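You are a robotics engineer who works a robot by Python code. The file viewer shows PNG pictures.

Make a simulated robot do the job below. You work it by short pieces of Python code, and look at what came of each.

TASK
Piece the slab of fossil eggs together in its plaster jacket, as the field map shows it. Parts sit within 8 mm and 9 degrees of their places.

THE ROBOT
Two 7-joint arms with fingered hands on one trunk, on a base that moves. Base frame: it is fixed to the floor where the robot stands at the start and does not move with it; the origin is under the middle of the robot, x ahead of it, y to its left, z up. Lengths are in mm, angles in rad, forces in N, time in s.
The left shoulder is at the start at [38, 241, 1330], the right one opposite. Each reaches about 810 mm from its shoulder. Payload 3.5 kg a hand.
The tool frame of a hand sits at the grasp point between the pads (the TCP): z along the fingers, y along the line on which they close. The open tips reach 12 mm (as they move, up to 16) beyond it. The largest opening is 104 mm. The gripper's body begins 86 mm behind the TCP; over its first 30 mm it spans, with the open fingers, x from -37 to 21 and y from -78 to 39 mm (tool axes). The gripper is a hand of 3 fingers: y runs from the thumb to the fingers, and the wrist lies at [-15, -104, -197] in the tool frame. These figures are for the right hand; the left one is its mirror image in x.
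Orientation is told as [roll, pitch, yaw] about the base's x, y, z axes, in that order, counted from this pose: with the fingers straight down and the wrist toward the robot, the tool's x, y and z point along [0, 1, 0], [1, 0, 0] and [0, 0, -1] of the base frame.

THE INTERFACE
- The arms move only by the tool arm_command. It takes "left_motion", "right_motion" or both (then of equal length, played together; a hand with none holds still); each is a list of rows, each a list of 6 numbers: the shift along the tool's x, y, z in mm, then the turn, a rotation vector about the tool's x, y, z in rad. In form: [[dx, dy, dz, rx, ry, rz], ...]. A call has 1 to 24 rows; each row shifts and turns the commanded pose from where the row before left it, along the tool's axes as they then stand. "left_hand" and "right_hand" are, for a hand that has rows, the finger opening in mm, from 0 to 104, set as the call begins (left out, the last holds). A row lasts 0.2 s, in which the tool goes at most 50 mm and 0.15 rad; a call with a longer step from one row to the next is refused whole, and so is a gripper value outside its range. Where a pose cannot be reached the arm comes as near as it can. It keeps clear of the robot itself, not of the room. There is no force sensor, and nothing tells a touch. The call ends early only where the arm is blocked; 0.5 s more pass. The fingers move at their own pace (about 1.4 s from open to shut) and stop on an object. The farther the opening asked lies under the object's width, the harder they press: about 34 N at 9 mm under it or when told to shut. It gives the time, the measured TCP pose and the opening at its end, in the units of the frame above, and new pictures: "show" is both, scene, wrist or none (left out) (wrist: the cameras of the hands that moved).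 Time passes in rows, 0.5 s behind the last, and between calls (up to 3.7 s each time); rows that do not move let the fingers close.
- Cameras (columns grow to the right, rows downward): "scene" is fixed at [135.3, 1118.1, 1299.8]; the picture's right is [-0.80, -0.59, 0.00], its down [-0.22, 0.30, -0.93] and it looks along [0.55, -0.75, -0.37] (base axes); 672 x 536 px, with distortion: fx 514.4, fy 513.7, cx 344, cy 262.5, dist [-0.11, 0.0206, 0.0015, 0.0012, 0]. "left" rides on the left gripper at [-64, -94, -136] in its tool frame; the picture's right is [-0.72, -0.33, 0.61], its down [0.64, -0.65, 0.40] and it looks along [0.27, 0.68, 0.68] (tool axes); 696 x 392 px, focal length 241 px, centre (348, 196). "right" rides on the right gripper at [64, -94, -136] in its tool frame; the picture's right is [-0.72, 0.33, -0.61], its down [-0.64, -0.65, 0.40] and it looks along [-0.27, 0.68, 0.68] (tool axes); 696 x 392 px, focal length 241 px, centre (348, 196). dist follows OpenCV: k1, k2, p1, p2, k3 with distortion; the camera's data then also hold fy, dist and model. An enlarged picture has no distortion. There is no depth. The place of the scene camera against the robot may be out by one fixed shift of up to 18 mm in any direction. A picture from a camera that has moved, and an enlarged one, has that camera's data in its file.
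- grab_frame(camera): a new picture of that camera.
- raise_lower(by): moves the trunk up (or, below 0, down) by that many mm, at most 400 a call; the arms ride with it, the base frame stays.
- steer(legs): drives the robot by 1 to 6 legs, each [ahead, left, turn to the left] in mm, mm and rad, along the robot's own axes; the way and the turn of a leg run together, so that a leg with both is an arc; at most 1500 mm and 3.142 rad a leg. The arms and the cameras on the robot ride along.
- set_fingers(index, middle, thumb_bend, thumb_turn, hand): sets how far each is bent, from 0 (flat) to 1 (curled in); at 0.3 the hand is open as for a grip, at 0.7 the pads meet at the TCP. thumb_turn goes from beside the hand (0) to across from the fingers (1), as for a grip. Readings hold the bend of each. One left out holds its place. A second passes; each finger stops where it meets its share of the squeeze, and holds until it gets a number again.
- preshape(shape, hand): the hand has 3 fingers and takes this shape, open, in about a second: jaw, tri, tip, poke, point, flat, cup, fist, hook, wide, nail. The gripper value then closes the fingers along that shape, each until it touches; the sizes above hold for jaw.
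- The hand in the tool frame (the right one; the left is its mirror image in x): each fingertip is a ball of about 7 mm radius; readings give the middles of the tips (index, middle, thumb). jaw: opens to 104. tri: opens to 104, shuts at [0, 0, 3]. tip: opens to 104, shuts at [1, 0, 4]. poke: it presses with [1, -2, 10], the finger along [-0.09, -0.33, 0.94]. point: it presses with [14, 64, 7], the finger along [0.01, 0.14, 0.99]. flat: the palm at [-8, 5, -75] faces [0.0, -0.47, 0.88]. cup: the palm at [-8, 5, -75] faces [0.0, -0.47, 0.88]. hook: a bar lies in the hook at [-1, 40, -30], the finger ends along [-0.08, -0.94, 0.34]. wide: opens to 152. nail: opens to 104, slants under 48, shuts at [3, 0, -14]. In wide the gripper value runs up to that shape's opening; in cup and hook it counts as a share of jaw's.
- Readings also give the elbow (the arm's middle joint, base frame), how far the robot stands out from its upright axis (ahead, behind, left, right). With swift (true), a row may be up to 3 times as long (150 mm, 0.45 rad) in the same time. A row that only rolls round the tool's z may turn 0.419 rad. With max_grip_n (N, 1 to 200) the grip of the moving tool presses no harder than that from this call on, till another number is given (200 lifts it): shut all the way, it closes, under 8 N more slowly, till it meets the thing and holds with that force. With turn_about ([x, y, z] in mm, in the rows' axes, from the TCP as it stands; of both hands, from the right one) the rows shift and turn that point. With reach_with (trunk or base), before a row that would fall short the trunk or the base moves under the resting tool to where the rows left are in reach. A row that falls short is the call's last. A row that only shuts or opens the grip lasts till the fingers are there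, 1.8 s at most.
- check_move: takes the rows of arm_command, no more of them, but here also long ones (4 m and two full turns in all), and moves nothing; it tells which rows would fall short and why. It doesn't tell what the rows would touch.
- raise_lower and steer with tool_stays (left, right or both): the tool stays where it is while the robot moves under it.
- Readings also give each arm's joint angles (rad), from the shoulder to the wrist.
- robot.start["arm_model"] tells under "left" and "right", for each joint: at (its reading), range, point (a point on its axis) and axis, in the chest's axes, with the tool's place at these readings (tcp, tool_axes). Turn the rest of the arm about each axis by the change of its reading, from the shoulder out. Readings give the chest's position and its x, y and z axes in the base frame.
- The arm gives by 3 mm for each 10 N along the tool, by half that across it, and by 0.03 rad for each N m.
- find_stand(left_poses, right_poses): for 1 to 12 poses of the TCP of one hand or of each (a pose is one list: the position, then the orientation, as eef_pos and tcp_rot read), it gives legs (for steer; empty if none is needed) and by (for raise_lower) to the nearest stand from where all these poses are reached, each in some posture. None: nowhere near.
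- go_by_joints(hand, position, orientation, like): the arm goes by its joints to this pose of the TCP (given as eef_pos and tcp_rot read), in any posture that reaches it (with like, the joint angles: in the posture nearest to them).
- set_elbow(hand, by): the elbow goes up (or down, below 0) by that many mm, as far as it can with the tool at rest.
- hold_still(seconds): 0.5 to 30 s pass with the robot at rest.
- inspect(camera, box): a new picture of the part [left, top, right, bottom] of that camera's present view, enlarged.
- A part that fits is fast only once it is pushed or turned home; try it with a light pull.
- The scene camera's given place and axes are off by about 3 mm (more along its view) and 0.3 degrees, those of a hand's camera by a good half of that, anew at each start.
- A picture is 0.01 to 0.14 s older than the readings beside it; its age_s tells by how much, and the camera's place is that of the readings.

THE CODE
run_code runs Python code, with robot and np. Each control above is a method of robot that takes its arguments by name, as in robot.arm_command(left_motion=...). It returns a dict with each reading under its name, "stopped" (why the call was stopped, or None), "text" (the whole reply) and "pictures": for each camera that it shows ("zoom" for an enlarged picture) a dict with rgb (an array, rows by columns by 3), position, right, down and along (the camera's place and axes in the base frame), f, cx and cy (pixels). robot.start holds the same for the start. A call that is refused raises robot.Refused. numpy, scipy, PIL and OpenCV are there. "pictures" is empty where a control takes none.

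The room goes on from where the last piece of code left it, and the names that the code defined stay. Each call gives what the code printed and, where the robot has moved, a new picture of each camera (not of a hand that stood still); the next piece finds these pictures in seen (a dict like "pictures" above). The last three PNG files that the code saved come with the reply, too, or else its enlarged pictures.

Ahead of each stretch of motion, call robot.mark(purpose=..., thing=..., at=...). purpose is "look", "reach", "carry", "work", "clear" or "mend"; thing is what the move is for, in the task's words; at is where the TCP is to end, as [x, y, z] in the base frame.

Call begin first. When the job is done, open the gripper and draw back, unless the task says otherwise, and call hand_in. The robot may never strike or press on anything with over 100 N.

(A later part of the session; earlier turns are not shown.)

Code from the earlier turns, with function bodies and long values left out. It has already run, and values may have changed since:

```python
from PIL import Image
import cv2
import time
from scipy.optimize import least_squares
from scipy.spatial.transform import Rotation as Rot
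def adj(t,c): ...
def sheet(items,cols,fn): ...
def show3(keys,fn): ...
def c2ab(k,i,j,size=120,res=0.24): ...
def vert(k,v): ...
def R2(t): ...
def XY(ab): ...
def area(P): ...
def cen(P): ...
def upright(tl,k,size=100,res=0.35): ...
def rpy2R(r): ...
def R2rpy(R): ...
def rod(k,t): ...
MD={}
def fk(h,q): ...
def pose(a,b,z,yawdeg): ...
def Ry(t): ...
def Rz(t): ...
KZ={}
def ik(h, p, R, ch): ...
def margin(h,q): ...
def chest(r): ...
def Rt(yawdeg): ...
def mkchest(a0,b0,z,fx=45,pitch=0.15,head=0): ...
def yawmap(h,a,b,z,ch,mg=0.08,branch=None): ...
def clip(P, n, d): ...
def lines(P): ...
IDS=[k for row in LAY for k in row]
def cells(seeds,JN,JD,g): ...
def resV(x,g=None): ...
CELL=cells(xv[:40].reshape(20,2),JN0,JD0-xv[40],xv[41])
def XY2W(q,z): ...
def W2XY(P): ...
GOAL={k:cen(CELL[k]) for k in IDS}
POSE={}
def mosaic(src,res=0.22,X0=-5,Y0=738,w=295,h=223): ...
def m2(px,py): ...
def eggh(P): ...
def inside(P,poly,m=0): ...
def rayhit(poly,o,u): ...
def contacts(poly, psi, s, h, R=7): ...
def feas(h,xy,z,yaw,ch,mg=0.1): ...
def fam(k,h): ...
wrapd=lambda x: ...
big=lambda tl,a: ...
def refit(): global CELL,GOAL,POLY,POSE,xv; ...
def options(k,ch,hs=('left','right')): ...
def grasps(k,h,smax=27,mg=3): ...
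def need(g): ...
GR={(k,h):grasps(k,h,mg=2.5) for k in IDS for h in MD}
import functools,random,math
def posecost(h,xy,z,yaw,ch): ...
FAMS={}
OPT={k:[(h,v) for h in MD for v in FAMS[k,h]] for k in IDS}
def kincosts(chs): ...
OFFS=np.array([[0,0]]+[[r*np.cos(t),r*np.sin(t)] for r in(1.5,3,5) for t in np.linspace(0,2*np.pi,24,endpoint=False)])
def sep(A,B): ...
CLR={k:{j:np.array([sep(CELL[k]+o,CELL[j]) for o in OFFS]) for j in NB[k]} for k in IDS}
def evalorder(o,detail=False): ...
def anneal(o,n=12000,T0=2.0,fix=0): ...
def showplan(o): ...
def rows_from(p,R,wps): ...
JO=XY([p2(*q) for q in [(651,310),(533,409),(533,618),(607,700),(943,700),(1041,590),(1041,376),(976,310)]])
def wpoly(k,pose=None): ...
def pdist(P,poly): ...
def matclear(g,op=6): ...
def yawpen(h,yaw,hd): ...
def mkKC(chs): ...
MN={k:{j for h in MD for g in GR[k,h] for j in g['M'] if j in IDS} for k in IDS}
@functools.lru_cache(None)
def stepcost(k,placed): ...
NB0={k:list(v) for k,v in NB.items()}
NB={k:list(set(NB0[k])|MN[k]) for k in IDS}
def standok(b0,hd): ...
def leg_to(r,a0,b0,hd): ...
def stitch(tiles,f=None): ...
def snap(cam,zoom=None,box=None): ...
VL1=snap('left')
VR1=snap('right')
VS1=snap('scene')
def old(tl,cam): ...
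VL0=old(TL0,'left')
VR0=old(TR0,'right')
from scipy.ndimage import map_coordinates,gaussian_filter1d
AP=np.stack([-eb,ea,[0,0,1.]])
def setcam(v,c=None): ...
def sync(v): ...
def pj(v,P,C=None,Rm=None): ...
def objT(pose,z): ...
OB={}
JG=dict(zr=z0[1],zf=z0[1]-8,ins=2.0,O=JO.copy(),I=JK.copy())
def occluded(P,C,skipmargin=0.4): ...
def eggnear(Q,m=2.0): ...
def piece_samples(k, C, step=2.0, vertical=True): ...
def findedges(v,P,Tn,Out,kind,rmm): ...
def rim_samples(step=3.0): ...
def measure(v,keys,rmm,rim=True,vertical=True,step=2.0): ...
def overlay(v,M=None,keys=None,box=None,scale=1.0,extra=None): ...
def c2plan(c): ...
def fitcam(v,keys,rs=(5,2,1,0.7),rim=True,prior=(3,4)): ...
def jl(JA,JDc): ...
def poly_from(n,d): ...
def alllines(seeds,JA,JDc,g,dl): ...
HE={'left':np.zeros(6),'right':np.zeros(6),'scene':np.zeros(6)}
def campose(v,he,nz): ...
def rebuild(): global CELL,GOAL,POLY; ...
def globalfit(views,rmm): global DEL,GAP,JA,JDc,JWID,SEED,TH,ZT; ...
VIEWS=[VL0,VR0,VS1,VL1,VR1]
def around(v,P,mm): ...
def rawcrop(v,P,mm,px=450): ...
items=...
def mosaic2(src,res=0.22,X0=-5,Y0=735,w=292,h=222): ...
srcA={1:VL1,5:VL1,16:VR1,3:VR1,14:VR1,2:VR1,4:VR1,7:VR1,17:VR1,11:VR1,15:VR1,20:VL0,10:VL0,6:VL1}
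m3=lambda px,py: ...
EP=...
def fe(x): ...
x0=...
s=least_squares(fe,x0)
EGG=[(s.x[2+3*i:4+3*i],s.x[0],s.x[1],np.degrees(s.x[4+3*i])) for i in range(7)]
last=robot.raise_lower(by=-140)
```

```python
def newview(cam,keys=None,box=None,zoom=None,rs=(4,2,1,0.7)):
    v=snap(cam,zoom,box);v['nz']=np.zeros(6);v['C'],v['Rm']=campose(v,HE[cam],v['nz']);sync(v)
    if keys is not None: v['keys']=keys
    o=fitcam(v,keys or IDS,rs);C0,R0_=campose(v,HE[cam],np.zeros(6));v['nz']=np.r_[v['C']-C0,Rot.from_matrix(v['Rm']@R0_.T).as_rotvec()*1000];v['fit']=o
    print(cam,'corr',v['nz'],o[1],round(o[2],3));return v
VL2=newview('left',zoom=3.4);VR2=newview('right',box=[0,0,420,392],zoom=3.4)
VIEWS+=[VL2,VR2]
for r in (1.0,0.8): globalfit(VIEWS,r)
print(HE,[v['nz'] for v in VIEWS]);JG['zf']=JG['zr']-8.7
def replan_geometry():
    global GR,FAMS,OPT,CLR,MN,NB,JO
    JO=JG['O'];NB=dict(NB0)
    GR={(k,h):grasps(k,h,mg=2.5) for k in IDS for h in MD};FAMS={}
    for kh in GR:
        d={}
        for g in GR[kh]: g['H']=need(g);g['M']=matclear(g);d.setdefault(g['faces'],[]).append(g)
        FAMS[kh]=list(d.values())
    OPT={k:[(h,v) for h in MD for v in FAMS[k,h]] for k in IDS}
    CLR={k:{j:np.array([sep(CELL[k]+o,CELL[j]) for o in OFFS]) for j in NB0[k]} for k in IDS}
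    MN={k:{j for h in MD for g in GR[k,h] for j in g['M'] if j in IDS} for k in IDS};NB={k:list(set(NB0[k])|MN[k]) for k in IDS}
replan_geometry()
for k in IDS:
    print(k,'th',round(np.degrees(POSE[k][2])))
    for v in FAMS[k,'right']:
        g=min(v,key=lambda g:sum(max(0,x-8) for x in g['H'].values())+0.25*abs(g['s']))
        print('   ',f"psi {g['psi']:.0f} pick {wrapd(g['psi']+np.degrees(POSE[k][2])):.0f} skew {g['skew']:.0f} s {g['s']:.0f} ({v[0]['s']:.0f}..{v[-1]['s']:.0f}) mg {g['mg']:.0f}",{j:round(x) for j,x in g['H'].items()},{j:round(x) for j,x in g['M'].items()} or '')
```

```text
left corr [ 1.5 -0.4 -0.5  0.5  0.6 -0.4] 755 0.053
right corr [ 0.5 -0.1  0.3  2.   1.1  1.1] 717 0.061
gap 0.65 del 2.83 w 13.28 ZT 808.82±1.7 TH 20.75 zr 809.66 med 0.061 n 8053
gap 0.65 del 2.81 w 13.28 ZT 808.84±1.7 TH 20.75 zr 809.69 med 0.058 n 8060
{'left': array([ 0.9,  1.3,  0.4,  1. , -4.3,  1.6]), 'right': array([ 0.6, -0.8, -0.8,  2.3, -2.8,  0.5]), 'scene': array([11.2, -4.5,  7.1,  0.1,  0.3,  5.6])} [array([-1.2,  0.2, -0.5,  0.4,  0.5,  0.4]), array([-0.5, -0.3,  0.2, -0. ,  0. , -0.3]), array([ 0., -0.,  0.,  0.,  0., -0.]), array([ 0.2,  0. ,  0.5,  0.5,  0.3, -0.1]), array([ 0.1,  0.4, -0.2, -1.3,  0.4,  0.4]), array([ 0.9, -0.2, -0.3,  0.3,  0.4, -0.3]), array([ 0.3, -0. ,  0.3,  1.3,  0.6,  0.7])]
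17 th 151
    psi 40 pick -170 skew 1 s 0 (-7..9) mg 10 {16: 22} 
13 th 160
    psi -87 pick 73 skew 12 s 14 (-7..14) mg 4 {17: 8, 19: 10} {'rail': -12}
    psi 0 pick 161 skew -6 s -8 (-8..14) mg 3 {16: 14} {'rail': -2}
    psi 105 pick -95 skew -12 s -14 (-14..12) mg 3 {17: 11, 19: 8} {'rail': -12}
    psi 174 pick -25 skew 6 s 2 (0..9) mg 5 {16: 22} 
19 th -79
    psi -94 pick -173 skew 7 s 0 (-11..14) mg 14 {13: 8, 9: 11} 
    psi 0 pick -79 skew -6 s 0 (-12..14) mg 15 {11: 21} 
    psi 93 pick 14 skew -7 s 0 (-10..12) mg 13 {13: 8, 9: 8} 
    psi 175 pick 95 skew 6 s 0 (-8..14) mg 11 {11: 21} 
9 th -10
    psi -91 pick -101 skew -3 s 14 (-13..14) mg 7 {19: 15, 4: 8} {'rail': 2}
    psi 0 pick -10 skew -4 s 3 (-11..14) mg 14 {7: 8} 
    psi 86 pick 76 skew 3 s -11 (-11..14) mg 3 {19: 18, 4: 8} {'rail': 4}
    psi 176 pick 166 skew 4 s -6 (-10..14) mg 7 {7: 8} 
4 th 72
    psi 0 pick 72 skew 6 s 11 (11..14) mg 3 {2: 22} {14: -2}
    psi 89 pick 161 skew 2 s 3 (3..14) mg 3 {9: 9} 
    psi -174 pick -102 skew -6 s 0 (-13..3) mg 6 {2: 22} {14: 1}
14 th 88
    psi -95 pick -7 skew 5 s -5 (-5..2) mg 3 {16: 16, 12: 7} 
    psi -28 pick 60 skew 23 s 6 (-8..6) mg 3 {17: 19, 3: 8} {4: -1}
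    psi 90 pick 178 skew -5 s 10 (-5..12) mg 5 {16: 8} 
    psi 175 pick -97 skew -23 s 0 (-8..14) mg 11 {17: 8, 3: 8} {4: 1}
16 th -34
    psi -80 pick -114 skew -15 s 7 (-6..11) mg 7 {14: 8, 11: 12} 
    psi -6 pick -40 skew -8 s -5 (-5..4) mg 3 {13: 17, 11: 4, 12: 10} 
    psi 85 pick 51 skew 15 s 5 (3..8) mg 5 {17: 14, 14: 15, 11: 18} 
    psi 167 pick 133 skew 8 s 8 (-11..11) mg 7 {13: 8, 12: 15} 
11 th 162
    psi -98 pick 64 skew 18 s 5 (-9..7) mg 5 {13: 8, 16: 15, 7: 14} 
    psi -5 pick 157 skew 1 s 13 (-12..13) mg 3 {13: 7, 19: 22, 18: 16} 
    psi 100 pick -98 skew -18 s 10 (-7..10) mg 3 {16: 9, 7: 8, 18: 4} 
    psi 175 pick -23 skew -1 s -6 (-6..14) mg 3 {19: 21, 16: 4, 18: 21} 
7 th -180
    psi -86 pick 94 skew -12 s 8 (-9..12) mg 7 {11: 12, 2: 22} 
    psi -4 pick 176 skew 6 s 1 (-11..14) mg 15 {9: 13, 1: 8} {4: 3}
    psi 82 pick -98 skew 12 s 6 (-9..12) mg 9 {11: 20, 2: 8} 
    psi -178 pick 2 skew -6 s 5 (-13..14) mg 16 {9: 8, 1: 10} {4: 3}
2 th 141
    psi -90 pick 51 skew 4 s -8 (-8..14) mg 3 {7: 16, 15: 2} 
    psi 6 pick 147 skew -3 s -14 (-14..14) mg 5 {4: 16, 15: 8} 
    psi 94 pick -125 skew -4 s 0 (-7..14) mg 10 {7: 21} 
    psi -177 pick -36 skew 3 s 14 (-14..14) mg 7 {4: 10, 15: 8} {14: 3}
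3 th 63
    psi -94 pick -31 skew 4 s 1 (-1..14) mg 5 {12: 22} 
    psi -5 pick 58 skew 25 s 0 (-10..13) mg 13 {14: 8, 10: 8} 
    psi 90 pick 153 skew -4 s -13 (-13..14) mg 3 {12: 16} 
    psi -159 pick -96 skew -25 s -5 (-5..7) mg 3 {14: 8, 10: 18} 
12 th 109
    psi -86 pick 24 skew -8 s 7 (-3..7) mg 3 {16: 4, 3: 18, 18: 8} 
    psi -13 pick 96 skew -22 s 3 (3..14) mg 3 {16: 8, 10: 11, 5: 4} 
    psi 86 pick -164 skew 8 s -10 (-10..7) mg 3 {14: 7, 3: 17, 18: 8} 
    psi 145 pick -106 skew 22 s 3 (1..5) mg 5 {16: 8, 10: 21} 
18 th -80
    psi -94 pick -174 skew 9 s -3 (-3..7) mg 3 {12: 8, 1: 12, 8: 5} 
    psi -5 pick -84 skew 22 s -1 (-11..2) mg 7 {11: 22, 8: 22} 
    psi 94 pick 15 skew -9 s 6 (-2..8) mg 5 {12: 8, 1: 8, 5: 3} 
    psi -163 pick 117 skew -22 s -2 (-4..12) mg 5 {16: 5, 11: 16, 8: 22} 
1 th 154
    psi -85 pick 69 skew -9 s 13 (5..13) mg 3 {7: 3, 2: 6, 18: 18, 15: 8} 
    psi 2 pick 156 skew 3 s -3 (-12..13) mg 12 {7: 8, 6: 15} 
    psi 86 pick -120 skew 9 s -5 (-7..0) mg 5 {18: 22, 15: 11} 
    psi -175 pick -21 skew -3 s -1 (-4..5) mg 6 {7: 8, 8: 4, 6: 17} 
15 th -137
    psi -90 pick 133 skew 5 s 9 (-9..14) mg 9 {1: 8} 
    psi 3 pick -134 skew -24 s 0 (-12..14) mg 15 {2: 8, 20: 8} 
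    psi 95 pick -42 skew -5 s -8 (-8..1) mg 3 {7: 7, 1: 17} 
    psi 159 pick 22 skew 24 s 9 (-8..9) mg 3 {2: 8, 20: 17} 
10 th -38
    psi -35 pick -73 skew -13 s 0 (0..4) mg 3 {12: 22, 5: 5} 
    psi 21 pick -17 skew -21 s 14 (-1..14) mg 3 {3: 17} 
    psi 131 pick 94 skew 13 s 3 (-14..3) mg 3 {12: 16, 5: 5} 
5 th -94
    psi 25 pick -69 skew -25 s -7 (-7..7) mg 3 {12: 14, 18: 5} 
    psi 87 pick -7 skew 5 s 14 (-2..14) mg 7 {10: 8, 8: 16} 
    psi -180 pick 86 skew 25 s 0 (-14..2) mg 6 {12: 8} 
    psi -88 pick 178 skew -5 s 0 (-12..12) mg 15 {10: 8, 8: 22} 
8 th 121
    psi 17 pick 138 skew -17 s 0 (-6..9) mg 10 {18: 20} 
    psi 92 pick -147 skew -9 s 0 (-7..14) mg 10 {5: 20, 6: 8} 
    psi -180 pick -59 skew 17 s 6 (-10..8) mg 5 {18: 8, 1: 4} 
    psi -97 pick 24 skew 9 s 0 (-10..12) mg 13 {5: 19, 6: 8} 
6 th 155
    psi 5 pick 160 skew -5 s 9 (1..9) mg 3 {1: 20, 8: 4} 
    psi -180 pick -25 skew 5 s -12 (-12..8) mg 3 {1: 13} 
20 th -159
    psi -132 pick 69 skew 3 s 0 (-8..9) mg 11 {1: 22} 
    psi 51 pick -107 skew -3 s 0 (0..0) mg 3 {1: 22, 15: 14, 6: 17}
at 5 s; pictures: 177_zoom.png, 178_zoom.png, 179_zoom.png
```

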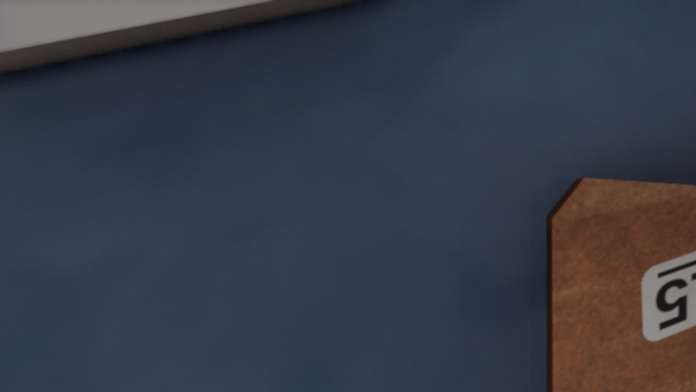

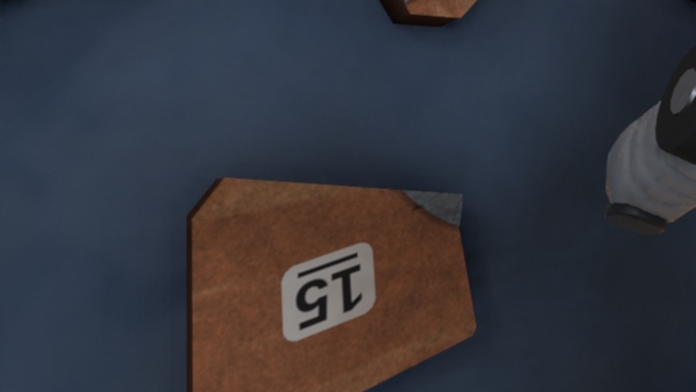

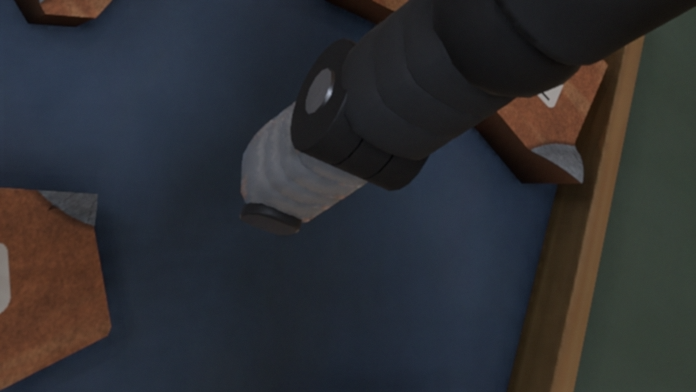

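```python
def blank(): Image.fromarray(np.zeros((4,4,3),np.uint8)).save('z.png')
STANDS=[(-160,0,240)]+[(b0,hd,265) for b0 in range(-260,141,40) for hd in (-30,-20,-10,0,10,20,30,40) if standok(b0,hd)]
def stchest(s): return mkchest(s[2],s[0],1192,47.4,0.139,np.radians(s[1]))
KC=mkKC([stchest(s) for s in STANDS]);stepcost.cache_clear()
SA_=np.array(STANDS,float);DM=1.5+np.abs(SA_[:,None,0]-SA_[None,:,0])/400+np.abs(SA_[:,None,1]-SA_[None,:,1])/80;np.fill_diagonal(DM,0)
DONE=[];S0=0
def evalorder(o,detail=False):
    pl=set(DONE);V=np.full(len(STANDS),1e3);V[S0]=0;tr=[]
    for k in o:
        c,am,out,clr=stepcost(k,frozenset(pl&set(NB[k])));pl.add(k)
        top_=np.argpartition(V,8)[:8];A=V[top_,None]+DM[top_];m=A.min(0)
        if detail: tr.append((k,np.where(V<=m,np.arange(len(V)),top_[A.argmin(0)]),am,out,clr,c))
        V=np.minimum(V,m)+c
    if not detail: return V.min()
    s=V.argmin();rows=[]
    for k,bp,am,out,clr,c in tr[::-1]:
        b=out[am[s]];rows.append((k,s,b[1],b[2],clr,c[s],KC[k][am[s],s]));s=bp[s]
    return rows[::-1]
B=[];t0=time.time()
for i in range(14):
    o=IDS[:];random.shuffle(o);B.append(anneal(o,15000))
print([float(round(b[0],1)) for b in sorted(B)],time.time()-t0)
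for b in sorted(B)[:3]: showplan(b[1]);print()
```

```text
[40.1, 40.1, 40.5, 40.5, 40.8, 41.4, 41.4, 41.7, 41.7, 41.7, 41.8, 41.8, 41.9, 41.9] 133.73890113830566
13 (-160, 0, 240) left pick -25 place 174 s -1 skew 6 mg 7 H 0 clr 9.0 cost 1.4 kin 1.4
17 (-160, 0, 240) right pick -170 place 40 s -4 skew 1 mg 6 H 0 clr 5.7 cost 1.6 kin 1.6
16 (-160, 0, 240) right pick 51 place 85 s 6 skew 15 mg 5 H 0 clr 5.2 cost 1.2 kin 0.0
11 (-160, 0, 240) right pick 157 place -5 s -5 skew 1 mg 10 H 0 clr 5.0 cost 0.7 kin 0.7
12 (-160, 0, 240) left pick 24 place -86 s -4 skew -8 mg 7 H 0 clr 5.6 cost 0.0 kin 0.0
5 (-160, 0, 240) left pick -7 place 87 s -3 skew 5 mg 7 H 0 clr 5.6 cost 0.9 kin 0.9
8 (-160, 0, 240) right pick 138 place 17 s -3 skew -17 mg 7 H 0 clr 5.6 cost 1.6 kin 0.9
6 (-160, 0, 240) left pick -25 place -180 s -5 skew 5 mg 15 H 0 clr 5.6 cost 1.2 kin 1.2
20 (-160, 0, 240) left pick 69 place -132 s -5 skew 3 mg 6 H 0 clr 5.6 cost 0.0 kin 0.0
1 (-160, 0, 240) left pick 69 place -85 s 3 skew -9 mg 6 H 0 clr 3.8 cost 0.0 kin 0.0
7 (-160, 0, 240) right pick 2 place -178 s 5 skew -6 mg 16 H 10 clr 3.7 cost 2.7 kin 1.3
18 (140, -10, 265) right pick 15 place 94 s 5 skew -9 mg 6 H 9 clr 0.7 cost 6.8 kin 0.1
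15 (140, -10, 265) right pick 133 place -90 s 9 skew 5 mg 9 H 8 clr 3.6 cost 1.7 kin 0.5
2 (-220, 40, 265) right pick -36 place -177 s -5 skew 3 mg 12 H 8 clr 4.0 cost 1.4 kin 0.8
19 (-220, 40, 265) right pick 14 place 93 s -5 skew -7 mg 8 H 8 clr 4.4 cost 0.6 kin 0.0
10 (-220, 40, 265) left pick -17 place 21 s -3 skew -21 mg 6 H 0 clr 4.8 cost 1.3 kin 0.0
9 (-220, 40, 265) right pick 166 place 176 s -6 skew 4 mg 7 H 8 clr 3.6 cost 0.8 kin 0.0
3 (-220, 40, 265) right pick 58 place -5 s -1 skew 25 mg 12 H 8 clr 4.5 cost 2.9 kin 0.3
14 (-220, 40, 265) right pick 178 place 90 s 9 skew -5 mg 6 H 8 clr 1.5 cost 5.1 kin 0.0
4 (-220, 40, 265) right pick 161 place 89 s 3 skew 2 mg 3 H 9 clr 3.8 cost 2.8 kin 0.4

20 (-160, 0, 240) left pick 69 place -132 s -5 skew 3 mg 6 H 0 clr 9.0 cost 0.0 kin 0.0
6 (-160, 0, 240) left pick -25 place -180 s -5 skew 5 mg 15 H 0 clr 5.6 cost 1.2 kin 1.2
1 (-160, 0, 240) left pick 69 place -85 s 3 skew -9 mg 6 H 0 clr 5.2 cost 0.0 kin 0.0
15 (140, -10, 265) right pick 133 place -90 s 9 skew 5 mg 9 H 8 clr 4.5 cost 1.7 kin 0.5
7 (140, -10, 265) right pick -98 place 82 s -5 skew 12 mg 7 H 0 clr 5.1 cost 0.5 kin 0.5
11 (140, 40, 265) right pick -23 place 175 s -3 skew -1 mg 6 H 0 clr 5.6 cost 0.0 kin 0.0
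18 (140, 40, 265) right pick 15 place 94 s 5 skew -9 mg 6 H 9 clr 3.9 cost 1.4 kin 0.4
19 (140, 40, 265) right pick 14 place 93 s -5 skew -7 mg 8 H 0 clr 5.6 cost 0.0 kin 0.0
2 (140, 40, 265) right pick -36 place -177 s -5 skew 3 mg 12 H 8 clr 4.0 cost 0.7 kin 0.1
13 (140, 40, 265) right pick -25 place 174 s 4 skew 6 mg 7 H 0 clr 5.0 cost 0.7 kin 0.7
8 (140, 40, 265) right pick -147 place 92 s -3 skew -9 mg 7 H 8 clr 3.0 cost 2.6 kin 1.0
17 (-180, 30, 265) right pick -170 place 40 s -4 skew 1 mg 6 H 0 clr 5.7 cost 0.9 kin 0.9
16 (-180, 30, 265) right pick 133 place 167 s 7 skew 8 mg 8 H 8 clr 0.9 cost 6.0 kin 0.0
12 (-180, 30, 265) left pick 24 place -86 s -1 skew -8 mg 6 H 9 clr 4.4 cost 1.2 kin 0.2
9 (-180, 30, 265) right pick 166 place 176 s -6 skew 4 mg 7 H 8 clr 3.6 cost 0.9 kin 0.2
5 (-180, 30, 265) right pick 86 place -180 s -5 skew 25 mg 11 H 8 clr 3.3 cost 3.2 kin 0.3
10 (-180, 30, 265) left pick -17 place 21 s -3 skew -21 mg 6 H 0 clr 4.8 cost 1.3 kin 0.0
3 (-180, 30, 265) right pick 58 place -5 s -1 skew 25 mg 12 H 8 clr 4.5 cost 2.8 kin 0.1
4 (-180, 30, 265) right pick 161 place 89 s 3 skew 2 mg 3 H 9 clr 3.8 cost 2.6 kin 0.2
14 (-180, 30, 265) right pick 178 place 90 s 9 skew -5 mg 6 H 8 clr 1.5 cost 5.4 kin 0.2

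6 (-160, 0, 240) left pick -25 place -180 s -5 skew 5 mg 15 H 0 clr 9.0 cost 1.2 kin 1.2
20 (-160, 0, 240) left pick 69 place -132 s -5 skew 3 mg 6 H 0 clr 5.6 cost 0.0 kin 0.0
8 (-160, 0, 240) right pick 138 place 17 s -3 skew -17 mg 7 H 0 clr 5.6 cost 1.6 kin 0.9
1 (-160, 0, 240) left pick 69 place -85 s 3 skew -9 mg 6 H 0 clr 3.8 cost 0.0 kin 0.0
15 (140, -10, 265) right pick 133 place -90 s 9 skew 5 mg 9 H 8 clr 4.5 cost 1.7 kin 0.5
18 (140, -10, 265) right pick 15 place 94 s 5 skew -9 mg 6 H 9 clr 4.4 cost 1.1 kin 0.1
7 (140, -10, 265) right pick -98 place 82 s -5 skew 12 mg 7 H 0 clr 3.7 cost 0.5 kin 0.5
11 (140, -10, 265) right pick -98 place 100 s -3 skew -18 mg 7 H 8 clr 3.9 cost 2.0 kin 0.6
19 (140, -10, 265) right pick 14 place 93 s -5 skew -7 mg 8 H 0 clr 5.6 cost 0.0 kin 0.0
9 (140, -10, 265) right pick -10 place 0 s 3 skew -4 mg 14 H 8 clr 3.9 cost 0.6 kin 0.0
2 (140, 40, 265) right pick -36 place -177 s -5 skew 3 mg 12 H 8 clr 3.9 cost 0.7 kin 0.1
13 (140, 40, 265) right pick -25 place 174 s 4 skew 6 mg 7 H 0 clr 5.0 cost 0.7 kin 0.7
4 (-180, 30, 265) right pick 161 place 89 s 3 skew 2 mg 3 H 9 clr 3.8 cost 2.6 kin 0.2
17 (-180, 30, 265) right pick -170 place 40 s -4 skew 1 mg 6 H 0 clr 5.7 cost 0.9 kin 0.9
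16 (-180, 30, 265) right pick 133 place 167 s 7 skew 8 mg 8 H 8 clr 0.9 cost 6.0 kin 0.0
12 (-180, 30, 265) left pick 24 place -86 s -1 skew -8 mg 6 H 9 clr 4.4 cost 1.2 kin 0.2
5 (-180, 30, 265) right pick 86 place -180 s -5 skew 25 mg 11 H 8 clr 3.3 cost 3.2 kin 0.3
10 (-180, 30, 265) left pick -17 place 21 s -3 skew -21 mg 6 H 0 clr 4.8 cost 1.3 kin 0.0
3 (-180, 30, 265) right pick 58 place -5 s -1 skew 25 mg 12 H 8 clr 4.5 cost 2.8 kin 0.1
14 (-180, 30, 265) right pick 178 place 90 s 9 skew -5 mg 6 H 8 clr 1.5 cost 5.4 kin 0.2
at 5 s; pictures: none, as the robot has not moved
```

```python
PLAN=evalorder(sorted(B)[0][1],True)
def tcp_read(r,h): return AP@np.array(r[h+'_eef_pos']),AP@rpy2R(r[h+'_tcp_rot'])
for h in MD:
    for v in VIEWS:
        if v['cam']==h:
            p,R=tcp_read(v['read'],h);print(h,'nom',R.T@(AP@v['nom'][0]-p),'fit',R.T@(v['C']-p),np.round((R.T@AP@v['nom'][1]).T,3).tolist())
def ballc(v,Cw,r=7):
    d=Cw-v['C'];L=np.linalg.norm(d);d/=L;a=np.cross(d,[0.3,0.2,1]);a/=np.linalg.norm(a);b=np.cross(d,a);t=np.linspace(0,2*np.pi,40)[:,None]
    return Cw+r*(np.cos(t)*a+np.sin(t)*b)
VLt=snap('left',6,[290,160,420,350]);VRt=snap('right',6,[275,160,405,350])
ims=[]
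for v,vv,h in ((VLt,VL2,'left'),(VRt,VR2,'right')):
    v['C'],v['Rm']=campose(v,HE[h],np.zeros(6));p,R=tcp_read(v['read'],h);tips=np.array(v['read'][h+'_fingertips'])@R.T+p
    im=overlay(v,keys=[],extra=[(ballc(v,t),(0,255,0)) for t in tips]);ims.append(cv2.convertScaleAbs(im,alpha=1.5)[:1130])
Image.fromarray(np.hstack(ims)).save('a.png')
```

```text
left nom [ -65.9  -93.9 -136.4] fit [ -64.3  -94.8 -134.5] [[-0.72, -0.328, 0.612], [0.64, -0.654, 0.402], [0.268, 0.682, 0.681]]
left nom [ -65.3  -93.8 -135.3] fit [ -65.1  -94.6 -134.4] [[-0.72, -0.328, 0.612], [0.64, -0.654, 0.402], [0.269, 0.682, 0.681]]
left nom [ -64.2  -93.9 -136.1] fit [ -64.8  -95.  -134.5] [[-0.72, -0.325, 0.612], [0.64, -0.654, 0.405], [0.268, 0.683, 0.679]]
right nom [  62.4  -93.  -135.9] fit [  63.1  -93.1 -137.4] [[-0.719, 0.326, -0.614], [-0.641, -0.652, 0.404], [-0.268, 0.684, 0.678]]
right nom [  64.5  -94.6 -134.8] fit [  64.6  -94.  -135.9] [[-0.719, 0.326, -0.614], [-0.641, -0.652, 0.405], [-0.269, 0.685, 0.677]]
right nom [  62.7  -94.4 -135.7] fit [  62.7  -94.3 -137.2] [[-0.719, 0.327, -0.613], [-0.641, -0.652, 0.404], [-0.268, 0.684, 0.678]]
at 5 s; pictures: a.png
```

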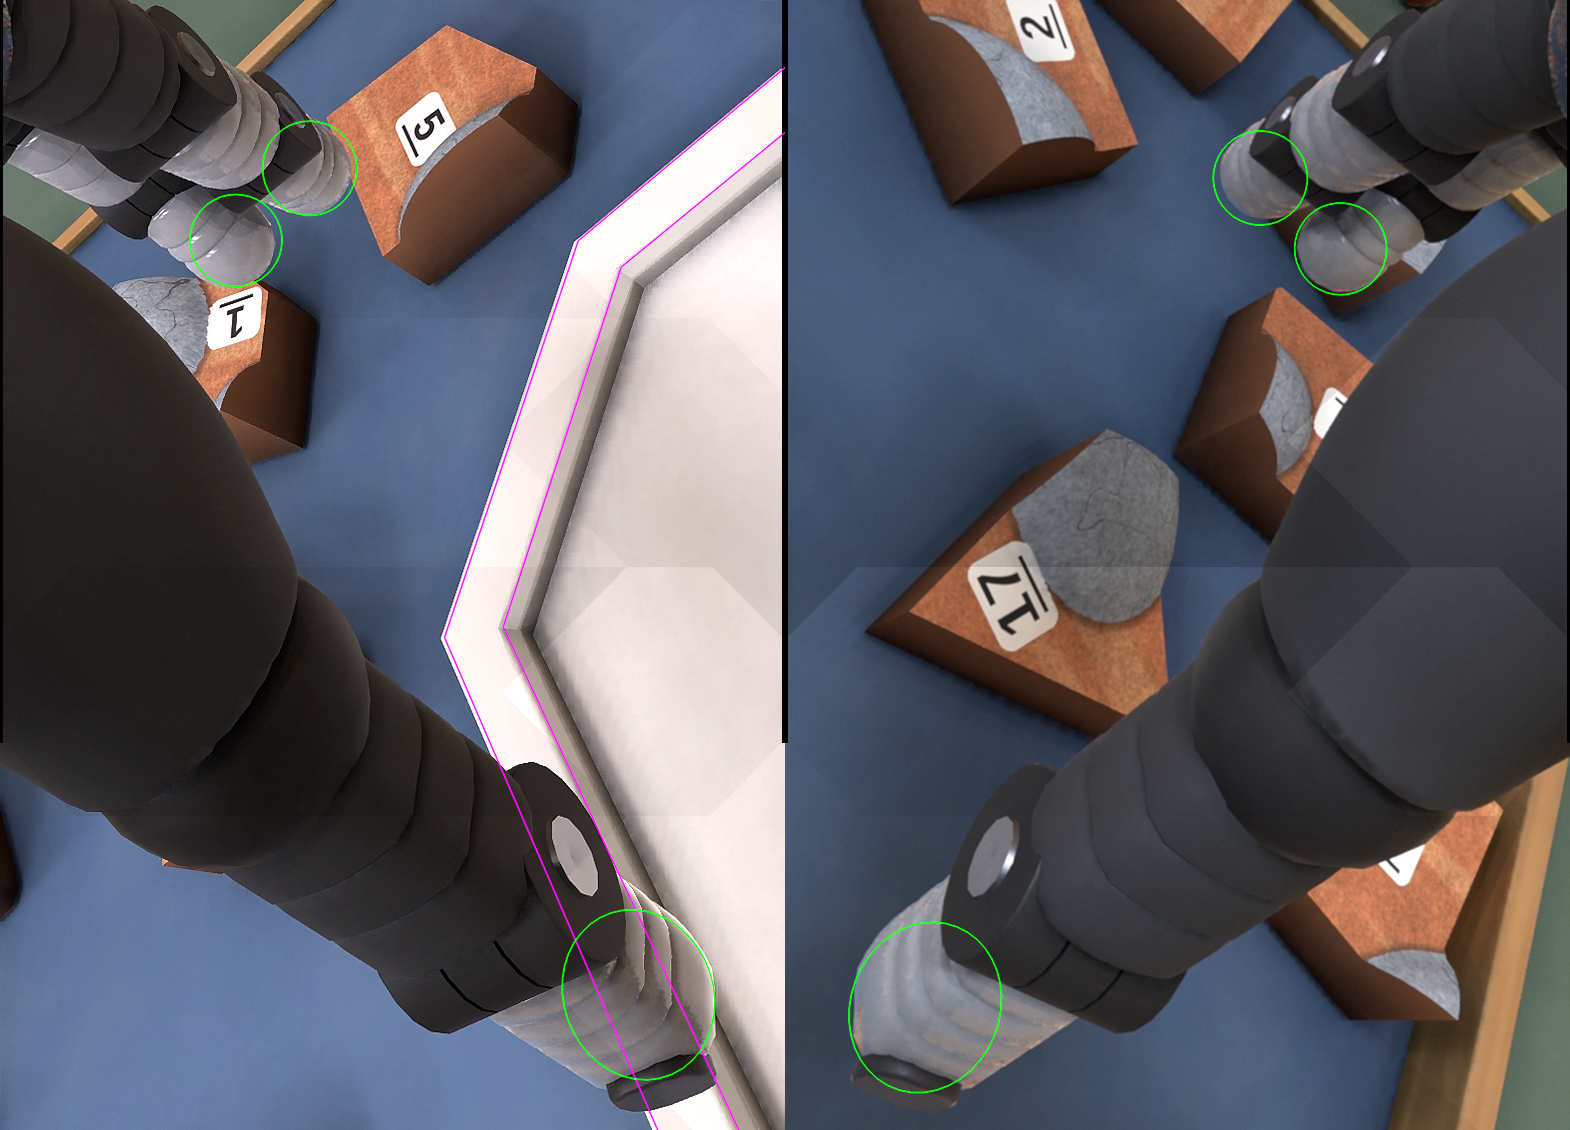

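```python
tail=[18,15,2,19,10,9,3,14,4]
for o in ([13,17,16,11,12,5,8,6,20,1,7],[20,6,1,13,17,16,11,7,8,12,5],[20,6,8,1,13,17,16,11,7,12,5],[20,6,1,13,17,16,11,7,8,5,12],[20,6,13,17,16,11,8,1,12,5,7],[20,6,1,8,5,13,17,16,11,7,12]):
    print(o,round(evalorder(o+tail),1),[round(float(r[4]),1) for r in evalorder(o+tail,True)])
showplan([20,6,1,13,17,16,11,7,8,12,5]+tail)
```

```text
[13, 17, 16, 11, 12, 5, 8, 6, 20, 1, 7] 40.1 [9.0, 5.7, 5.2, 5.0, 5.6, 5.6, 5.6, 5.6, 5.6, 3.8, 3.7, 0.7, 3.6, 4.0, 4.4, 4.8, 3.6, 4.5, 1.5, 3.8]
[20, 6, 1, 13, 17, 16, 11, 7, 8, 12, 5] 43.3 [9.0, 5.6, 5.2, 9.0, 5.7, 5.2, 4.2, 3.7, 4.9, 5.6, 3.3, 0.7, 3.6, 4.0, 4.4, 4.8, 3.6, 4.5, 1.5, 3.8]
[20, 6, 8, 1, 13, 17, 16, 11, 7, 12, 5] 43.3 [9.0, 5.6, 5.6, 3.8, 9.0, 5.7, 5.2, 4.2, 3.7, 5.6, 3.3, 0.7, 3.6, 4.0, 4.4, 4.8, 3.6, 4.5, 1.5, 3.8]
[20, 6, 1, 13, 17, 16, 11, 7, 8, 5, 12] 45.0 [9.0, 5.6, 5.2, 9.0, 5.7, 5.2, 4.2, 3.7, 4.9, 5.6, 1.8, 0.7, 3.6, 4.0, 4.4, 4.8, 3.6, 4.5, 1.5, 3.8]
[20, 6, 13, 17, 16, 11, 8, 1, 12, 5, 7] 43.3 [9.0, 5.6, 9.0, 5.7, 5.2, 5.0, 5.6, 3.8, 5.6, 3.3, 3.7, 0.7, 3.6, 4.0, 4.4, 4.8, 3.6, 4.5, 1.5, 3.8]
[20, 6, 1, 8, 5, 13, 17, 16, 11, 7, 12] 45.0 [9.0, 5.6, 5.2, 4.9, 5.6, 9.0, 5.7, 5.2, 4.2, 3.7, 1.8, 0.7, 3.6, 4.0, 4.4, 4.8, 3.6, 4.5, 1.5, 3.8]
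20 (-160, 0, 240) left pick 69 place -132 s -5 skew 3 mg 6 H 0 clr 9.0 cost 0.0 kin 0.0
6 (-160, 0, 240) left pick -25 place -180 s -5 skew 5 mg 15 H 0 clr 5.6 cost 1.2 kin 1.2
1 (-160, 0, 240) left pick 69 place -85 s 3 skew -9 mg 6 H 0 clr 5.2 cost 0.0 kin 0.0
13 (-160, 0, 240) left pick -25 place 174 s -1 skew 6 mg 7 H 0 clr 9.0 cost 1.4 kin 1.4
17 (-160, 0, 240) right pick -170 place 40 s -4 skew 1 mg 6 H 0 clr 5.7 cost 1.6 kin 1.6
16 (-160, 0, 240) right pick 51 place 85 s 6 skew 15 mg 5 H 0 clr 5.2 cost 1.2 kin 0.0
11 (-160, 0, 240) right pick 157 place -5 s -5 skew 1 mg 10 H 0 clr 4.2 cost 0.7 kin 0.7
7 (-220, 20, 265) right pick 176 place -4 s -4 skew 6 mg 10 H 8 clr 3.7 cost 1.4 kin 0.8
8 (-220, 20, 265) right pick 138 place 17 s -3 skew -17 mg 7 H 0 clr 4.9 cost 1.2 kin 0.5
12 (-220, 20, 265) left pick 24 place -86 s -4 skew -8 mg 7 H 0 clr 5.6 cost 0.0 kin 0.0
5 (-220, 20, 265) right pick 86 place -180 s -5 skew 25 mg 11 H 8 clr 3.3 cost 3.5 kin 0.6
18 (140, -10, 265) right pick 15 place 94 s 5 skew -9 mg 6 H 9 clr 0.7 cost 6.8 kin 0.1
15 (140, -10, 265) right pick 133 place -90 s 9 skew 5 mg 9 H 8 clr 3.6 cost 1.7 kin 0.5
2 (-220, 40, 265) right pick -36 place -177 s -5 skew 3 mg 12 H 8 clr 4.0 cost 1.4 kin 0.8
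19 (-220, 40, 265) right pick 14 place 93 s -5 skew -7 mg 8 H 8 clr 4.4 cost 0.6 kin 0.0
10 (-220, 40, 265) left pick -17 place 21 s -3 skew -21 mg 6 H 0 clr 4.8 cost 1.3 kin 0.0
9 (-220, 40, 265) right pick 166 place 176 s -6 skew 4 mg 7 H 8 clr 3.6 cost 0.8 kin 0.0
3 (-220, 40, 265) right pick 58 place -5 s -1 skew 25 mg 12 H 8 clr 4.5 cost 2.9 kin 0.3
14 (-220, 40, 265) right pick 178 place 90 s 9 skew -5 mg 6 H 8 clr 1.5 cost 5.1 kin 0.0
4 (-220, 40, 265) right pick 161 place 89 s 3 skew 2 mg 3 H 9 clr 3.8 cost 2.8 kin 0.4
at 5 s; pictures: none, as the robot has not moved
```

```python
CT={}
def setCT():
    for h in MD:
        Rn=Rot.from_matrix([tcp_read(v['read'],h)[1].T@AP@v['nom'][1] for v in VIEWS if v['cam']==h]).mean().as_matrix()
        CT[h]=(np.array([-64.3 if h=='left' else 64.1,-93.9,-135.8])+Rn@HE[h][:3],Rn@Rot.from_rotvec(HE[h][3:]/1000).as_matrix())
setCT();print(CT['left'][0],CT['right'][0])
def tcp_vis(v):
    t,R=CT[v['cam']];Rw=v['Rm']@R.T;return v['C']-Rw@t,Rw
Rp=lambda yaw:AP@Rt(yaw)
def yaw_of(R,near=0):
    y=np.degrees(np.arctan2(-R[0,1]-R[1,0],R[1,1]-R[0,0]));return near+wrapd(y-near)
def tilt_of(R): return np.degrees(Rot.from_matrix(Rp(yaw_of(R)).T@R).as_rotvec())
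CMD={};YAW={'left':0.,'right':0.}
for h,v in (('left',VL2),('right',VR2)):
    p,R=tcp_vis(v);print(h,p,yaw_of(R),tilt_of(R),tcp_read(last,h)[0]);CMD[h]=(p,Rp(yaw_of(R)) if h=='left' else R)
def path(h,p1,R1,yaw1,zc=None,up=0,down=0,v0=10,v1=10,vmax=44,start=None):
    p0,R0_,y0=start or (*CMD[h],YAW[h]);y0=yaw_of(R0_,y0);y1=yaw_of(R1,yaw1);L=44/np.degrees(0.138)
    A=np.r_[p0,y0*L];Bq=np.r_[p1,y1*L];pts=[A]
    if zc is not None:
        A1=np.r_[p0[:2],max(zc,p0[2]),y0*L];B1=np.r_[p1[:2],max(zc,p1[2]),y1*L];D=np.linalg.norm(B1-A1);t=np.linspace(0,1,30)[:,None]
        bez=lambda a,b,c:list((1-t)**2*a+2*t*(1-t)*b+t*t*c)
        if A1[2]-p0[2]>1: pts+=bez(A+[0,0,min(up,A1[2]-p0[2]),0],A1,A1+(B1-A1)*min(0.45,110/max(D,1)))
        if B1[2]-p1[2]>1: pts+=bez(B1-(B1-A1)*min(0.45,110/max(D,1)),B1,Bq+[0,0,min(down,B1[2]-p1[2]),0])
    pts=np.array(pts+[Bq]);d=np.diff(pts,axis=0);seg=np.maximum(np.linalg.norm(d[:,:3],axis=1),np.abs(d[:,3]));S_=np.r_[0,np.cumsum(seg+1e-9)];tot=S_[-1]
    ss=[0.]
    while ss[-1]<tot-1e-6:
        s=ss[-1];ss.append(s+min(vmax,v0+0.7*s,v1+0.42*(tot-s)))
    ss=np.array(ss[1:] or [tot]);ss*=tot/max(ss[-1],1e-9)
    t0_=Rot.from_matrix(Rp(y0).T@R0_).as_rotvec();t1_=Rot.from_matrix(Rp(y1).T@R1).as_rotvec();out=[]
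    for s in ss:
        q=np.array([np.interp(s,S_,pts[:,i]) for i in range(4)]);f=s/max(tot,1e-9)
        out.append((q[:3],Rp(q[3]/L)@Rot.from_rotvec(t0_*(1-f)+t1_*f).as_matrix(),q[3]/L))
    return out
def torows(h,wps): return rows_from(*CMD[h],[w[:2] for w in wps])
def check(h,wps):
    if len(wps)>24: wps=[wps[i] for i in np.unique(np.round(np.linspace(0,len(wps)-1,24)).astype(int))]
    r=robot.check_move(**{h+'_motion':torows(h,wps)});return r['text'].split('\n')[0]
def brief(r,h):
    p,R=tcp_read(r,h);print(f"t {r['time_s']} {h} read {p} yaw {yaw_of(R,YAW[h]):.1f} tilt {tilt_of(R)[:2]} cmd {CMD[h][0]} {YAW[h]:.1f} open {r[h+'_grip_width']} tips {r[h+'_fingertips']} q {np.round(r[h+'_joint angles'],2).tolist()} elbow {AP@np.array(r[h+'_elbow'])} chest z {r['chest position'][2]} stopped {r['stopped']}")
def run(W_,op=None,grip=None):
    # W_: {hand: waypoints}; op: {hand: opening}
    global last
    n=max(len(w) for w in W_.values());W_={h:list(w)+[w[-1]]*(n-len(w)) for h,w in W_.items()}
    nc=int(np.ceil(n/24));cuts=np.round(np.linspace(0,n,nc+1)).astype(int)
    for c in range(nc):
        kw={}
        for h,w in W_.items():
            kw[h+'_motion']=torows(h,w[cuts[c]:cuts[c+1]])
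            if c==0 and op and h in op: kw[h+'_hand']=float(op[h])
        if c==0 and grip: kw['max_grip_n']=grip
        last=robot.arm_command(**kw)
        for h,w in W_.items(): q=w[cuts[c+1]-1];CMD[h]=(q[0],q[1]);YAW[h]=q[2]
        if last['stopped'] or 'short' in last['text']: print('!!',last['text']);break
    for h in W_: brief(last,h)
def mark(purpose,k,p): robot.mark(purpose=purpose,thing=f'piece {k} of the fossil egg slab',at=[round(float(x),1) for x in AP.T@np.array(p)])
TIPZ=8.0
def grasp_pose(g,d=4.5):
    k=g['k'];R,t=OB[k];psi=np.radians(g['psi']);y=R2(psi)@[0,1];x=R2(psi)@[-1,0];b=g['balls']
    c=x*g['s']+y*(((b[0]+b[1])/2+b[2])@y/2);p=R@np.r_[c,0]+t+[0,0,TIPZ-d];return p,g['psi']+np.degrees(np.arctan2(R[1,0],R[0,0]))
def getg(k,h,psi,s):
    return min(GR[k,h],key=lambda g:abs(wrapd(g['psi']-psi))+abs(g['s']-s))
def nat(h,yaw,hd=0):
    sg=1 if h=='right' else -1;return hd+sg*(((yaw-hd)*sg+125)%360-125)
def carry_preview(g,hd=0):
    h=g['h'];p,y=grasp_pose(g);y=nat(h,y,hd);R,t=OB[g['k']];loc=R.T@(p-t);pp=np.r_[GOAL[g['k']],823]+loc;yp=nat(h,g['psi'],hd)
    w1=path(h,p,Rp(y),y,zc=880,up=25,down=30);w2=path(h,pp,Rp(yp),yp,zc=885,up=30,down=40,start=w1[-1])
    a=[w1[i] for i in np.unique(np.round(np.linspace(0,len(w1)-1,9)).astype(int))];b=[w2[i] for i in np.unique(np.round(np.linspace(0,len(w2)-1,15)).astype(int))]
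    print('pick',p,round(y,1),'place',pp,round(yp,1),len(a),check(h,a+b))
G=getg(13,'left',174,0);print({a:G[a] for a in('psi','s','skew','mg','w','H','M')});carry_preview(G)
```

```text
[ -64.   -94.7 -134.4] [  64.4  -93.7 -137.1]
left [ 50.5 632.4 928.5] 0.15533740235491678 [-0.1 -0.   0. ] [ 49.7 632.4 928.3]
right [390.5 632.5 920.4] 0.14454986713010953 [ 1.5 -0.  -0. ] [389.  633.  920.2]
{'psi': np.float64(174.43574652455374), 's': np.float64(0.0), 'skew': np.float64(5.760028585199129), 'mg': np.float64(7.081386725827791), 'w': np.float64(52.945564114866585), 'H': {16: np.float64(21.141951342302853)}, 'M': {}}
pick [-244.9  537.4  812.3] -25.2 place [ 92.5 697.3 826.5] -185.6 9 left hand would fall short: row 3, 4, 5, 6, 7, 8, 9, 10, 11, 12, 13, 14 (row 3: joint 4, 6 at its end (1 is at the shoulder); short by 21.0 mm and 0.035 rad; another posture of the arm reaches the last pose; with reach_with the robot looks for a place from which the rows are in reach)
at 5 s; pictures: scene
```

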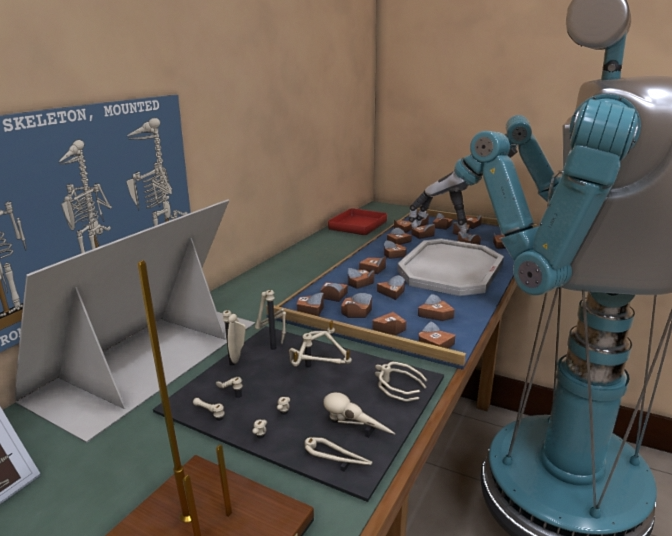

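```python
def path(h,p1,R1,yaw1,zc=None,up=0,down=0,v0=10,v1=10,vmax=44,start=None,bump=(0,0,0),lead=0):
    p0,R0_,y0=start or (*CMD[h],YAW[h]);y0=yaw_of(R0_,y0);y1=yaw_of(R1,yaw1);L=44/np.degrees(0.138)
    A=np.r_[p0,y0*L];Bq=np.r_[p1,y1*L];t=np.linspace(0,1,41)[:,None]
    A1=A.copy();B1=Bq.copy()
    if zc is not None: A1[2]=max(zc,A[2]);B1[2]=max(zc,Bq[2])
    mid=A1+(B1-A1)*t+np.sin(np.pi*t)*np.r_[bump,0];mid[:,3:]+=(B1-A1)[3]*lead*t*(1-t)
    D=np.linalg.norm(np.diff(mid,axis=0),axis=1).sum();m=int(max(1,min(18,40*110/max(D,1))))
    bez=lambda a,b,c:list((1-t)**2*a+2*t*(1-t)*b+t*t*c)
    pts=[A];i0,i1=0,41
    if A1[2]-A[2]>1: pts+=bez(A+[0,0,min(up,A1[2]-A[2]),0],A1,mid[m]);i0=m+1
    if B1[2]-Bq[2]>1: i1=40-m
    pts+=list(mid[i0:i1])
    if i1<41: pts+=bez(mid[i1],B1,Bq+[0,0,min(down,B1[2]-Bq[2]),0])
    pts=np.array(pts+[Bq]);d=np.diff(pts,axis=0);seg=np.maximum(np.linalg.norm(d[:,:3],axis=1),np.abs(d[:,3]));S_=np.r_[0,np.cumsum(seg+1e-9)];tot=S_[-1]
    ss=[0.]
    while ss[-1]<tot-1e-6:
        s=ss[-1];ss.append(s+min(vmax,v0+0.7*s,v1+0.42*(tot-s)))
    ss=np.array(ss[1:] or [tot]);ss*=tot/max(ss[-1],1e-9)
    t0_=Rot.from_matrix(Rp(y0).T@R0_).as_rotvec();t1_=Rot.from_matrix(Rp(y1).T@R1).as_rotvec();out=[]
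    for s in ss:
        q=np.array([np.interp(s,S_,pts[:,i]) for i in range(4)]);f=s/max(tot,1e-9)
        out.append((q[:3],Rp(q[3]/L)@Rot.from_rotvec(t0_*(1-f)+t1_*f).as_matrix(),q[3]/L))
    return out
def track(h,wps,q0,ch):
    # cheapest continuous joint path; returns cost, worst margin, joints, elbows
    Q=np.array([q0]);Cst=np.zeros(1);hist=[]
    for p,R,y in wps:
        q,E=ik(h,AP.T@p,AP.T@R,ch)
        if not len(q): return 1e3,-1,None,None
        mg=margin(h,q);ok=(mg>0.0)&(q[:,3]>0.3)
        if not ok.any(): return 1e3,-1,None,None
        q,E,mg=q[ok],E[ok],mg[ok];D=((q[:,None]-Q[None])**2).sum(2);D=D*2+np.where(D>0.6,50,0)+Cst[None];bp=D.argmin(1)
        Cst=D.min(1)+20*np.clip(0.2-mg,0,1)**2+10*np.clip(0.55-q[:,3],0,1)**2+0.03*np.clip(q[:,1]-0.6,0,9)+np.clip((E@AP.T)[:,0]-600,0,999)/50;Q=q;hist.append((q,E,mg,bp))
    i=Cst.argmin();o=[]
    for q,E,mg,bp in hist[::-1]: o.append((q[i],AP@E[i],mg[i]));i=bp[i]
    o=o[::-1];return Cst.min(),min(x[2] for x in o),np.array([x[0] for x in o]),np.array([x[1] for x in o])
def plan(h,p1,y1,q0=None,R1=None,ch=None,nbest=1,**kw):
    q0=np.array(last[h+'_joint angles']) if q0 is None else q0;ch=ch or chest(last);R1=Rp(y1) if R1 is None else R1;res_=[]
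    p0=(kw.get('start') or CMD[h])[0];sh=AP@(ch[0]+ch[1]@KZ[h]['S']);u=((p0+p1)/2-sh)*[1,1,0];u/=np.linalg.norm(u);w=np.array([-u[1],u[0],0])
    for a,b in ((0,0),(30,0),(60,0),(90,0),(130,0),(-40,0),(-80,0),(60,50),(60,-50),(0,60),(0,-60)):
        for lead in (0,0.7,-0.7):
            wp=path(h,p1,R1,y1,bump=u*a+w*b,lead=lead,**kw);c,mg,q,E=track(h,wp,q0,ch)
            Ln=np.linalg.norm(np.diff([p0]+[x[0] for x in wp],axis=0),axis=1).sum()
            res_.append((c+Ln/150+len(wp)*0.1+abs(lead)*0.1,mg,a,b,lead,wp,q,E))
    res_.sort(key=lambda x:x[0]);b=res_[0]
    print(f' plan {h}: cost {b[0]:.1f} margin {b[1]:.2f} bump {b[2]},{b[3]} lead {b[4]} rows {len(b[5])}',('q end '+str(np.round(b[6][-1],2).tolist())+f' elbow {b[7][-1]} maxX {b[7][:,0].max():.0f}') if b[6] is not None else 'NONE')
    return (b[5],None if b[6] is None else b[6][-1]) if nbest==1 else res_[:nbest]
sub=lambda w,n:[w[i] for i in np.unique(np.round(np.linspace(0,len(w)-1,min(n,len(w)))).astype(int))]
def carry_preview(g,hd=0,zc=885):
    h=g['h'];p,y=grasp_pose(g);y=nat(h,y,hd);R,t=OB[g['k']];loc=R.T@(p-t);pp=np.r_[GOAL[g['k']],823]+loc;yp=nat(h,g['psi'],hd)
    w1,q=plan(h,p,y,zc=875,up=25,down=30);w2,q=plan(h,pp,yp,q0=q,zc=zc,up=30,down=40,start=w1[-1])
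    a=sub(w1,10);print('pick',p,round(y,1),'place',pp,round(yp,1),len(a),check(h,a+sub(w2,24-len(a))))
carry_preview(G);blank()
```

```text
plan left: cost 6.5 margin 0.06 bump 90,0 lead 0 rows 13 q end [-0.18, 0.2, 0.79, 2.17, 0.94, -1.64, -0.84] elbow [-159.1  232.9  906.1] maxX 15
 plan left: cost 7.7 margin 0.19 bump 60,-50 lead 0 rows 25 q end [1.45, 0.02, -1.73, 0.81, 1.91, -1.77, -2.44] elbow [ -56.1  596.8 1107.1] maxX -56
pick [-244.9  537.4  812.3] -25.2 place [ 92.5 697.3 826.5] -185.6 10 every row is in reach
at 5 s; pictures: scene
```

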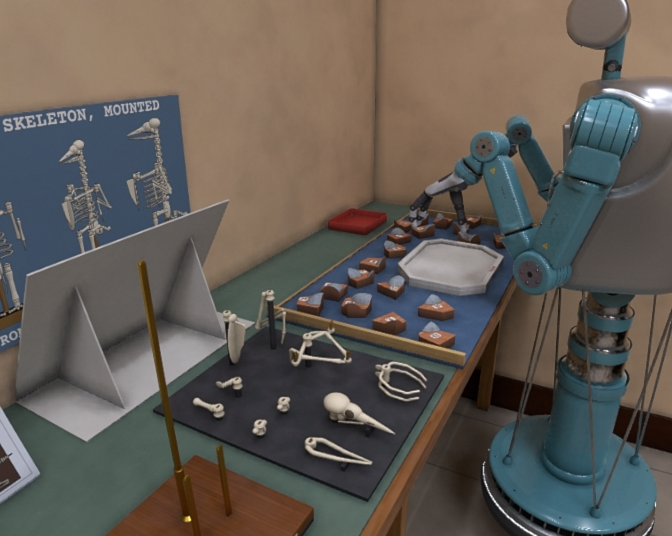

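```python
def reach(g,hd=0,hover=30,extra=12,d=4.5,zc=875,up=25,other=None,go=True):
    h=g['h'];p,y=grasp_pose(g,d);y=nat(h,y,hd);p=p+[0,0,hover]
    w,q=plan(h,p,y,zc=zc,up=up,down=10,v1=14);c=check(h,w);print(c)
    if 'every row' not in c or not go: return
    mark('reach',g['k'],p-[0,0,hover]);run({h:w},op={h:g['w']+extra})
reach(G)
```

```text
plan left: cost 6.2 margin 0.06 bump 90,0 lead 0 rows 12 q end [-0.16, 0.25, 0.82, 2.24, 0.98, -1.72, -0.76] elbow [-171.8  240.   908.4] maxX 15
every row is in reach
t 7.4 left read [-246.7  537.6  842. ] yaw -25.3 tilt [-0.1 -0.1] cmd [-244.9  537.4  842.3] -25.2 open 66.2 tips [[-6.6, 38.5, 4.6], [11.1, 39.9, 4.0], [0.3, -40.3, 3.2]] q [-0.34, 0.42, 0.74, 2.23, 1.1, -1.49, -0.63] elbow [-217.8  199.7  940.4] chest z 1191.1 stopped None
at 7 s; pictures: scene, left
```

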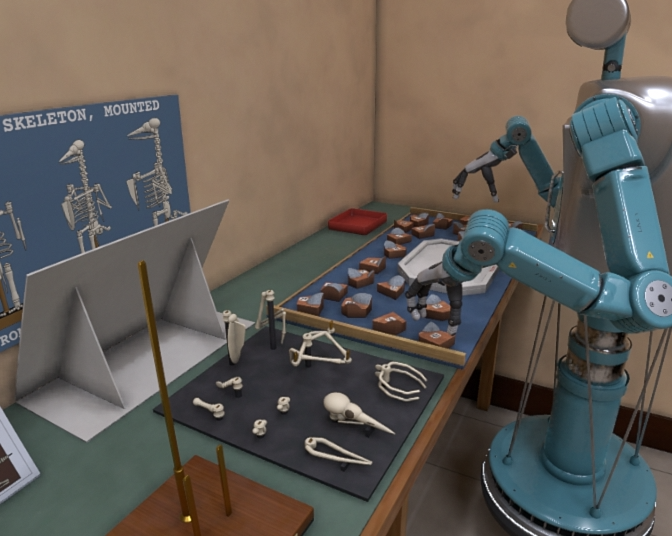

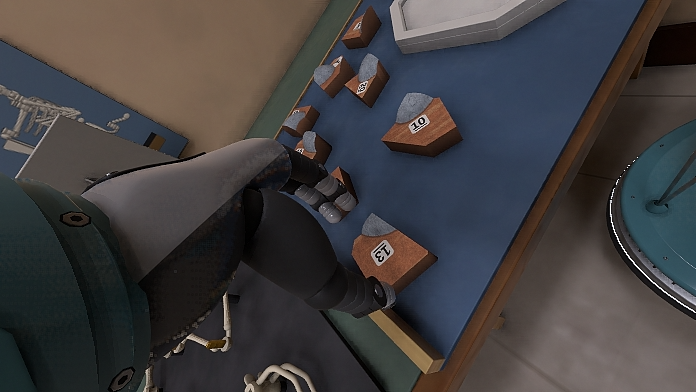

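```python
def tipsW(r,h,pose): return np.array(r[h+'_fingertips'])@pose[1].T+pose[0]
def sview(box,zoom=6):
    v=snap('scene',zoom,box);v['nz']=np.zeros(6);v['C'],v['Rm']=campose(v,HE['scene'],v['nz']);sync(v);return v
VL3=newview('left',box=[270,0,560,330],zoom=4);pv=tcp_vis(VL3);print(pv[0],yaw_of(pv[1]),tilt_of(pv[1]))
vs=sview([385,280,497,369]);tw=tipsW(last,'left',pv);print(tw)
Image.fromarray(cv2.convertScaleAbs(overlay(vs,keys=[13],scale=2,extra=[(ballc(vs,t),(0,255,0)) for t in tw]),alpha=1.3)).save('a.png')
Image.fromarray(overlay(VL3,measure(VL3,[13],1),keys=[13],box=around(VL3,OB[13][1]+[0,0,12],70),scale=1.2,extra=[(ballc(VL3,t),(0,255,0)) for t in tw])).save('b.png')
```

```text
left corr [ 1.1  0.1 -0.7 -0.4 -0.2  6.7] 493 0.069
[-246.6  537.4  841.9] -25.02392568599177 [-0.1 -0.1  0. ]
[[-224.3  569.5  837.4]
 [-239.8  578.3  838. ]
 [-263.9  501.1  838.6]]
at 7 s; pictures: a.png, b.png
```

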